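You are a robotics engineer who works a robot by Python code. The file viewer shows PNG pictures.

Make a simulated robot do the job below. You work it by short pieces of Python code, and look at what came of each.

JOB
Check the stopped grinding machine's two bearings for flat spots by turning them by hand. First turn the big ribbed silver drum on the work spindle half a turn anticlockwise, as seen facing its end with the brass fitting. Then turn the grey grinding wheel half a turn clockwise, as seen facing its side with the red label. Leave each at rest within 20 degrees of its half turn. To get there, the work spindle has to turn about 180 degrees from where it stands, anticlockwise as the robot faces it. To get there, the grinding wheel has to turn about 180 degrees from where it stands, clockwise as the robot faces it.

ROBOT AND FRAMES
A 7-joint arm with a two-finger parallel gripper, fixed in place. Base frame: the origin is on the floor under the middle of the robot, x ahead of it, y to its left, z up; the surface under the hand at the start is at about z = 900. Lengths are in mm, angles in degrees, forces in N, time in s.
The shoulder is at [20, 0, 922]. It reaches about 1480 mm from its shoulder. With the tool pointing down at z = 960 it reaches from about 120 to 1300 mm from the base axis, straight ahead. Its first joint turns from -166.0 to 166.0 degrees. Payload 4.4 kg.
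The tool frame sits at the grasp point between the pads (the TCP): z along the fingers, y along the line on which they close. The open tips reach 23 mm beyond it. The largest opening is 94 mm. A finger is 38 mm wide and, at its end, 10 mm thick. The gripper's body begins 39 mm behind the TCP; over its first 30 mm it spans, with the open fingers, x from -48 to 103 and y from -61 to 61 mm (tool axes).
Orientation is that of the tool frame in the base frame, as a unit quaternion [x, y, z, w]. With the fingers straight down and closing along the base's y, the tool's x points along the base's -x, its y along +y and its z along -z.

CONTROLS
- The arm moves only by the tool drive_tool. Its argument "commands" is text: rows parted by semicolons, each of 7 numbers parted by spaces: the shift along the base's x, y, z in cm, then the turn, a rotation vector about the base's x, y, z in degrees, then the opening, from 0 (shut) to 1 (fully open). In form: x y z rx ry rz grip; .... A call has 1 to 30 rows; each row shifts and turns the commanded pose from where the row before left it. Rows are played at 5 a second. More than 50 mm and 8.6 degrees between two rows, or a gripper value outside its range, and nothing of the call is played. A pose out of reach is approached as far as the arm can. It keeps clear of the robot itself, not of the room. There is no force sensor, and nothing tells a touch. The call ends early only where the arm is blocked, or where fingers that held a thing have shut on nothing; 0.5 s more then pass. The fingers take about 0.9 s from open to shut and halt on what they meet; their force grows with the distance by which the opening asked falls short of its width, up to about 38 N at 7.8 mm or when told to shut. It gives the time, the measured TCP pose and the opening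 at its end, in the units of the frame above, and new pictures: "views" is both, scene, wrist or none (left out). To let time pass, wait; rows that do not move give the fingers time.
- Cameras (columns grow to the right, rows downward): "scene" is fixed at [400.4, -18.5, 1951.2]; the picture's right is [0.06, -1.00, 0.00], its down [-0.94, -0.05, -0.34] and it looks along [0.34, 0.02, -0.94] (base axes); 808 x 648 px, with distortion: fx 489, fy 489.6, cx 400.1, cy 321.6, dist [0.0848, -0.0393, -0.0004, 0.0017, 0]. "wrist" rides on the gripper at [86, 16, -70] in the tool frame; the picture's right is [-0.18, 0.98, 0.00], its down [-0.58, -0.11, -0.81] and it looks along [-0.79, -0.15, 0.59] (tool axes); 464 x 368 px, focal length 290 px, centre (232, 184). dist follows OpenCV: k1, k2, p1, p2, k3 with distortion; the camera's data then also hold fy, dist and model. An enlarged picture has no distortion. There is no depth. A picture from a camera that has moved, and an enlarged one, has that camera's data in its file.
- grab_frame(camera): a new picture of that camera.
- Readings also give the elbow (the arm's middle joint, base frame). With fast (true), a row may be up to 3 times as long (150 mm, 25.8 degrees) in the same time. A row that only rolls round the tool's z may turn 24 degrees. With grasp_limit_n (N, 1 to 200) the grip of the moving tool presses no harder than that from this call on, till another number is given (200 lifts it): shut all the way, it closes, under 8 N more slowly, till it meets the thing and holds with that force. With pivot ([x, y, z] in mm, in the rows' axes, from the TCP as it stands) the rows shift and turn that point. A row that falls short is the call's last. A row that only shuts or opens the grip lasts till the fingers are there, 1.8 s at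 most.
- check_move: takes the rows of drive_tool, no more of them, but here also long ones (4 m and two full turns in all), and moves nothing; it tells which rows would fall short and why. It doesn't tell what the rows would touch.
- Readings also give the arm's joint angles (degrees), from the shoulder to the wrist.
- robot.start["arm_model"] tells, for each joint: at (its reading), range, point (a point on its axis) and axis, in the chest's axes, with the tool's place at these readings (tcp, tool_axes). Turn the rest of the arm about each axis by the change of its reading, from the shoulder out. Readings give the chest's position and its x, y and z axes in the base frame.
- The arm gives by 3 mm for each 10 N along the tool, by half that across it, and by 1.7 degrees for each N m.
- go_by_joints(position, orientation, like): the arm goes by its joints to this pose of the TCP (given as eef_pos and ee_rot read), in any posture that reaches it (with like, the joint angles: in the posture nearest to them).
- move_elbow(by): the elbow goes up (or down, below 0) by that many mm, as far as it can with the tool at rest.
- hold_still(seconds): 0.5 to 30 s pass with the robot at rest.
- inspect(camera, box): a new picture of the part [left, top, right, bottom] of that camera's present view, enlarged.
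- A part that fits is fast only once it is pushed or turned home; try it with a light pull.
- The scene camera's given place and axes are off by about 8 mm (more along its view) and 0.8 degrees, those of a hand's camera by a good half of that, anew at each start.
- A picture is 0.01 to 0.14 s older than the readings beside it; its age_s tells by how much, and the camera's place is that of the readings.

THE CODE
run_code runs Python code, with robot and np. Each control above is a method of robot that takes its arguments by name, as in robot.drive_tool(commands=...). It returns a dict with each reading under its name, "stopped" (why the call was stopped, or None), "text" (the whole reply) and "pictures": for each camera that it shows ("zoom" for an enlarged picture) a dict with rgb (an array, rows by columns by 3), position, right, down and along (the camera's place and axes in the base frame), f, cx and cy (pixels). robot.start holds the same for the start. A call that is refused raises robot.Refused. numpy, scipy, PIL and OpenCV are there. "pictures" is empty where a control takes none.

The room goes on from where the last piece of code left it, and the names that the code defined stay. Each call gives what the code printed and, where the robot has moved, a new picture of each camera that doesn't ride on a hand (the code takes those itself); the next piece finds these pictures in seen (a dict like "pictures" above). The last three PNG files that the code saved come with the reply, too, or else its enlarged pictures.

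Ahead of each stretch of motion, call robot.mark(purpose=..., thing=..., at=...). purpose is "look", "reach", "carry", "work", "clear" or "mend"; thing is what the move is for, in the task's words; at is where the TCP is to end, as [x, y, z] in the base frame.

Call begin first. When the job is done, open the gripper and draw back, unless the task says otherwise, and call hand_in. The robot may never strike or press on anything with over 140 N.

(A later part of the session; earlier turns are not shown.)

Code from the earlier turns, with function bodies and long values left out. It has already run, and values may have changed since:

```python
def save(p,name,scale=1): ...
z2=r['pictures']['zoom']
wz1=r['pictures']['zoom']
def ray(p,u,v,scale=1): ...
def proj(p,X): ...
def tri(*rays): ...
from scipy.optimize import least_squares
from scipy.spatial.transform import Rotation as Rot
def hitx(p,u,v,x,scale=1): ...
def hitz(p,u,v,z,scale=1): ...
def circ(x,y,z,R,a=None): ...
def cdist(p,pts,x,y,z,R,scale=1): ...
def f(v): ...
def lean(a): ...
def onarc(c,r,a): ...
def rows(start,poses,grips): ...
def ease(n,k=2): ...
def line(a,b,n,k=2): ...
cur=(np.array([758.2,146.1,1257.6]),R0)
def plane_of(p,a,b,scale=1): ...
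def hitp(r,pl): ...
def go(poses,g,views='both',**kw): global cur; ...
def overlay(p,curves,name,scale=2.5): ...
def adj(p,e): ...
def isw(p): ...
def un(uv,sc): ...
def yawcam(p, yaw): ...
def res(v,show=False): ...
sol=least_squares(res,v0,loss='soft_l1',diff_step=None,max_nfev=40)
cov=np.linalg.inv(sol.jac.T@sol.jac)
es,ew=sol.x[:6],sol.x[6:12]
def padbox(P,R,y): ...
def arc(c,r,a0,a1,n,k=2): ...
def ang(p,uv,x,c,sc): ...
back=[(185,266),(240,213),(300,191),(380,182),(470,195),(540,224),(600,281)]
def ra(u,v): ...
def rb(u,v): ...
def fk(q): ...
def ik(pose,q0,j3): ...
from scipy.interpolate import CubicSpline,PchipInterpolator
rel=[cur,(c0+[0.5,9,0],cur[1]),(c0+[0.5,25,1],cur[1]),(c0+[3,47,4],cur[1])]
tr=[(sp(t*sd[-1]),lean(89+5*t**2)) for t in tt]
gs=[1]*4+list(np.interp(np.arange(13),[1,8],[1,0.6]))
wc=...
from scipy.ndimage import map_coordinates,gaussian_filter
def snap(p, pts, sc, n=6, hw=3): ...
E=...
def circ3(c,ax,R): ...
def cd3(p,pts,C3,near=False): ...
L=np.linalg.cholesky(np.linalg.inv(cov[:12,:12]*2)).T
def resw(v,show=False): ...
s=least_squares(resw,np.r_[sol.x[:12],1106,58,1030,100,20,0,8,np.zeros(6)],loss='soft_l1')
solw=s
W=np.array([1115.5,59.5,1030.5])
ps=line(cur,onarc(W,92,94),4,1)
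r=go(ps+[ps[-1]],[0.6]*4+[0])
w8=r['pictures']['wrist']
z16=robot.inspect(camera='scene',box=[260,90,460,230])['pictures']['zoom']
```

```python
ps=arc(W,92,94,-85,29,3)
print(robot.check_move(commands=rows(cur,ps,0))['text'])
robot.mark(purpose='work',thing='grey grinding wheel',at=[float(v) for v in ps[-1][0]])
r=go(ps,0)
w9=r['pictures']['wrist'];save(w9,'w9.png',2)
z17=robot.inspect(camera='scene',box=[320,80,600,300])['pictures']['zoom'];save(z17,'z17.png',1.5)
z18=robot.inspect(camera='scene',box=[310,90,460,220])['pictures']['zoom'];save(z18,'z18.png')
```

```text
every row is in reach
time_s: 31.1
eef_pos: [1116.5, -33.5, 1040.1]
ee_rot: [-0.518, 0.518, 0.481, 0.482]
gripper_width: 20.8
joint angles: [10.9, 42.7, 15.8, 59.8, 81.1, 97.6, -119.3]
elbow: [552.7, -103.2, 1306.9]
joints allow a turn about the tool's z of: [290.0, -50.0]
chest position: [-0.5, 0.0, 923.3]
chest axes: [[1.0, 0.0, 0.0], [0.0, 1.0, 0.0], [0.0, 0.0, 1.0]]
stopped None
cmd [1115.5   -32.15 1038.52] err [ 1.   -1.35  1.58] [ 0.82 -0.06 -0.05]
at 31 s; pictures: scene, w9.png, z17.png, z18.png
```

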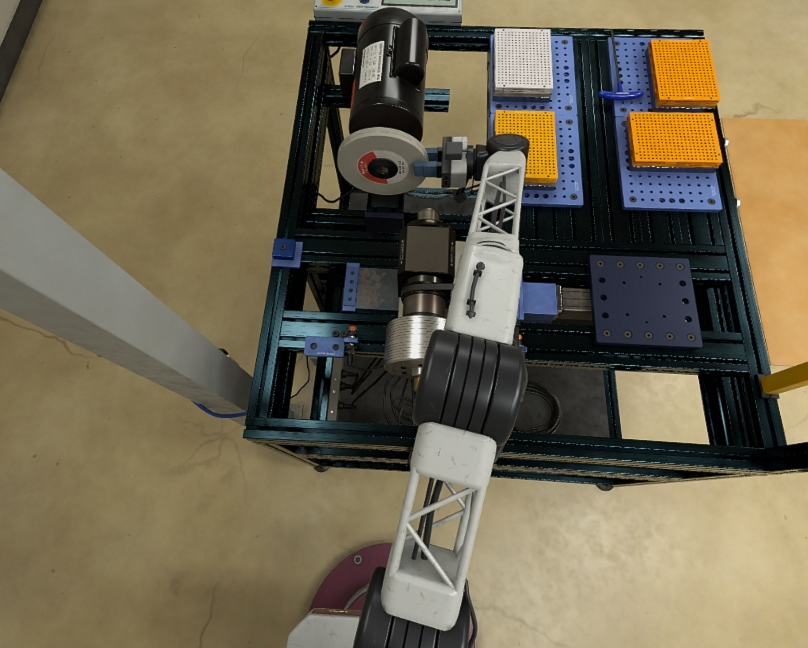

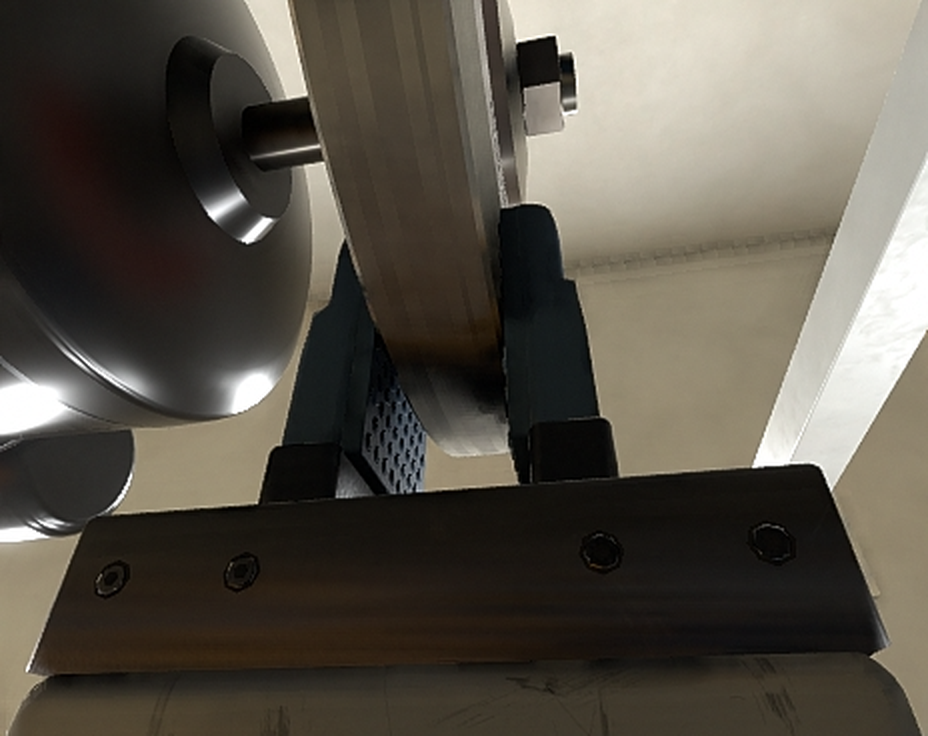

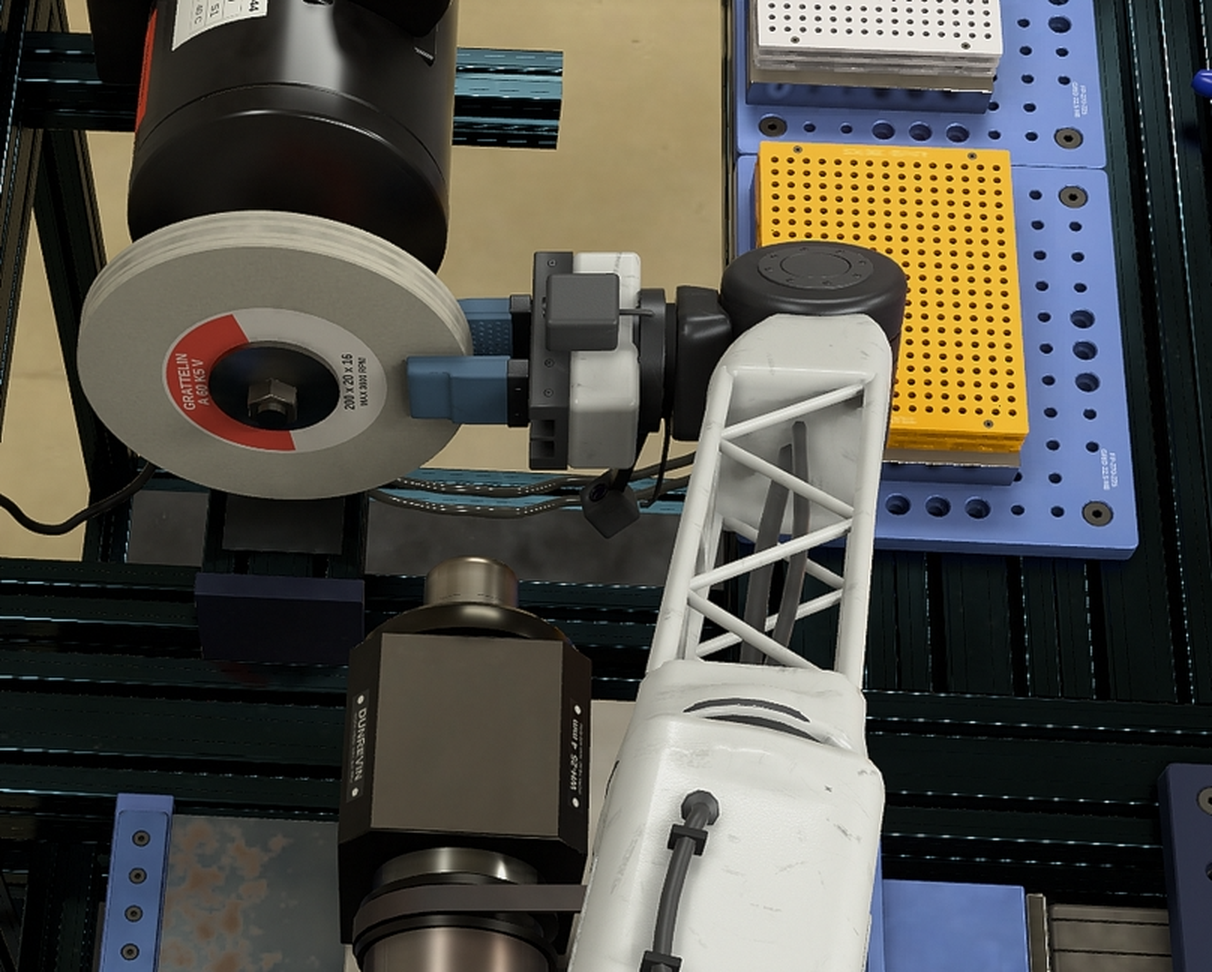

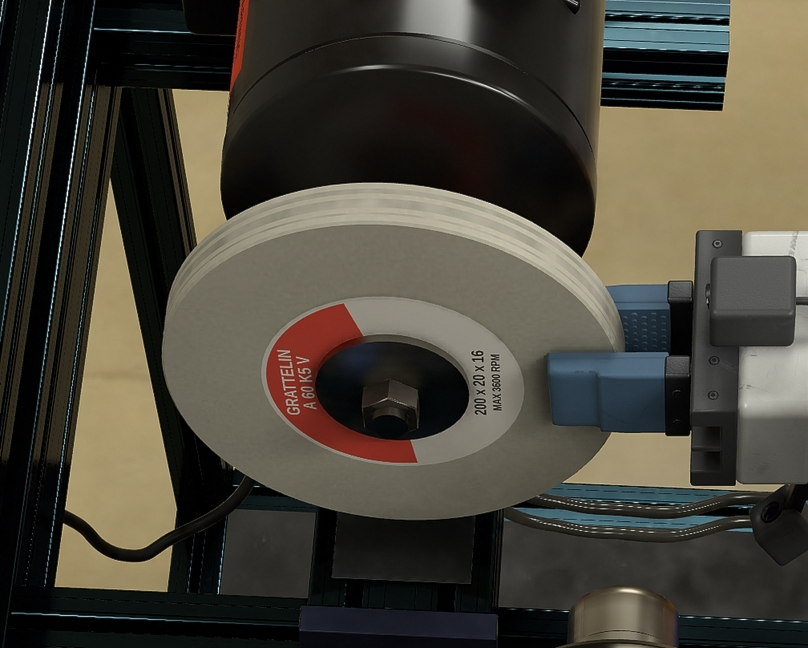

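```python
pp=[[1115.5,-42,1042],[1115,-60,1054],[1110,-80,1080],[1098,-95,1118],[1082,-103,1158],[1068,-106,1190],[1062,-107,1205]]
ps=[cur]+[(np.array(p,float),cur[1]) for p in pp];gs=[.6,.6,.6,.7,.85,1,1,1]
print(robot.check_move(commands=rows(cur,ps,gs))['text'])
robot.mark(purpose='clear',thing='grey grinding wheel',at=pp[-1])
r=go(ps,gs,views='scene')
z19=robot.inspect(camera='scene',box=[310,90,460,220])['pictures']['zoom'];save(z19,'z19.png')
z20=robot.inspect(camera='scene',box=[372,310,472,400])['pictures']['zoom'];save(z20,'z20.png',1.5)
z21=robot.inspect(camera='scene',box=[260,80,540,300])['pictures']['zoom'];save(z21,'z21.png',1.5)
def redang(p):
    a=np.radians(np.arange(0,360,.25));q=proj(adj(p,solw.x[:6]),circ(1104.5,59.2,1031.1,54,a))
    c=np.stack([map_coordinates(p['rgb'][...,k].astype(float),[q[:,1],q[:,0]],order=1) for k in range(3)],1)
    m=c[:,0]>1.5*c[:,1];return np.degrees(np.arctan2(np.sin(a[m]).sum(),np.cos(a[m]).sum())),m.sum()/4
print(redang(z2),redang(z18),redang(z19))
```

```text
every row is in reach
time_s: 33.8
eef_pos: [1061.7, -108.4, 1205.0]
ee_rot: [-0.522, 0.523, 0.477, 0.476]
gripper_width: 93.7
joint angles: [15.3, 34.7, 13.6, 61.7, 79.6, 102.4, -111.8]
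elbow: [479.9, -126.7, 1388.8]
joints allow a turn about the tool's z of: [280.0, -60.0]
chest position: [-0.5, 0.0, 923.3]
chest axes: [[1.0, 0.0, 0.0], [0.0, 1.0, 0.0], [0.0, 0.0, 1.0]]
stopped None
cmd [1062. -107. 1205.] err [-0.3 -1.4  0. ] [-0.27  0.11 -0.  ]
(np.float64(-76.625), np.float64(170.0)) (np.float64(105.125), np.float64(170.0)) (np.float64(105.125), np.float64(170.0))
at 34 s; pictures: scene, z19.png, z20.png, z21.png
```

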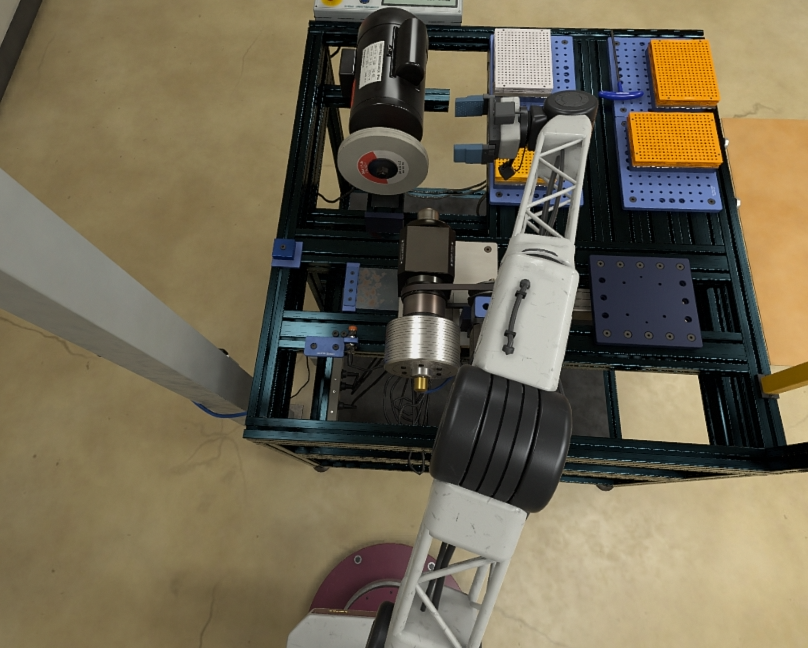

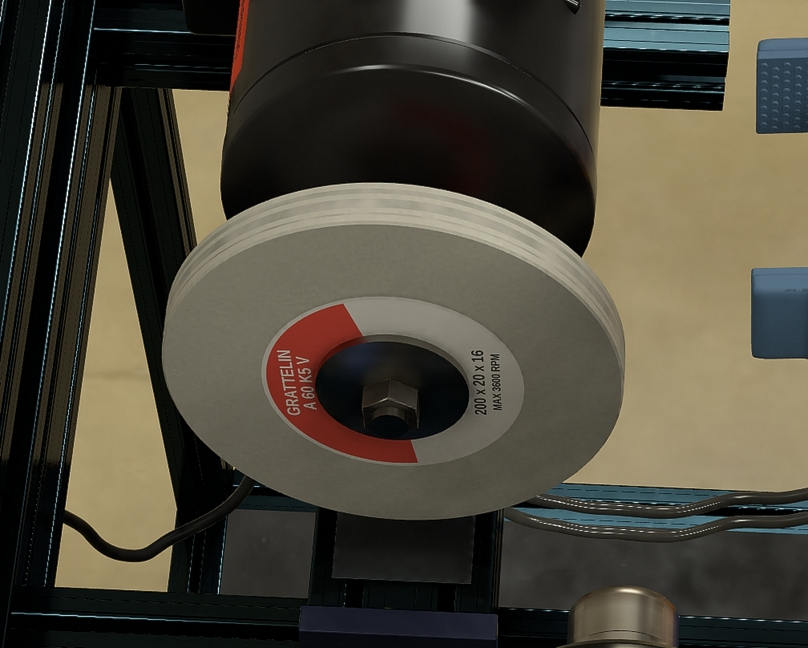

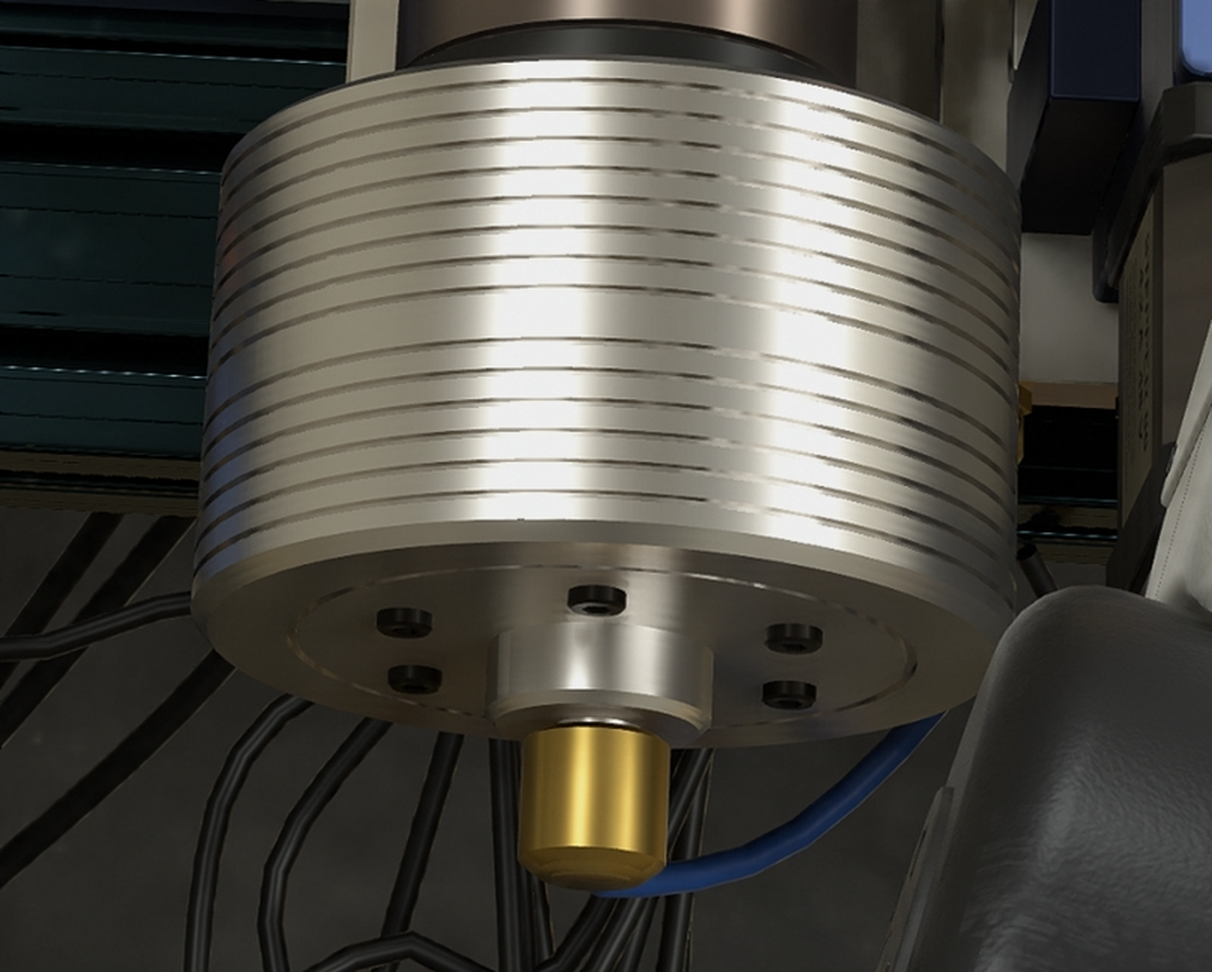

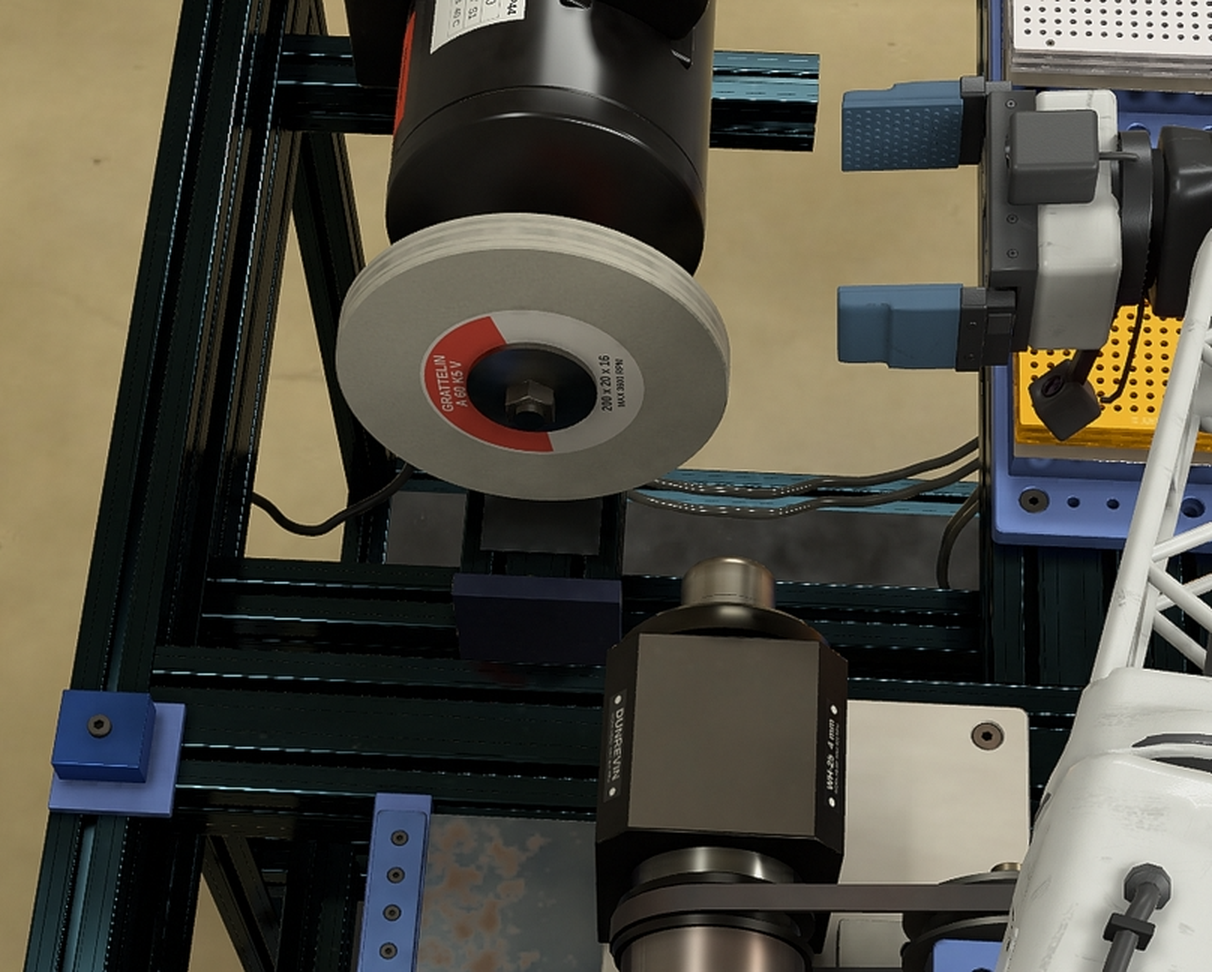

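Request:
hand_in()

```text
Handed in.
```

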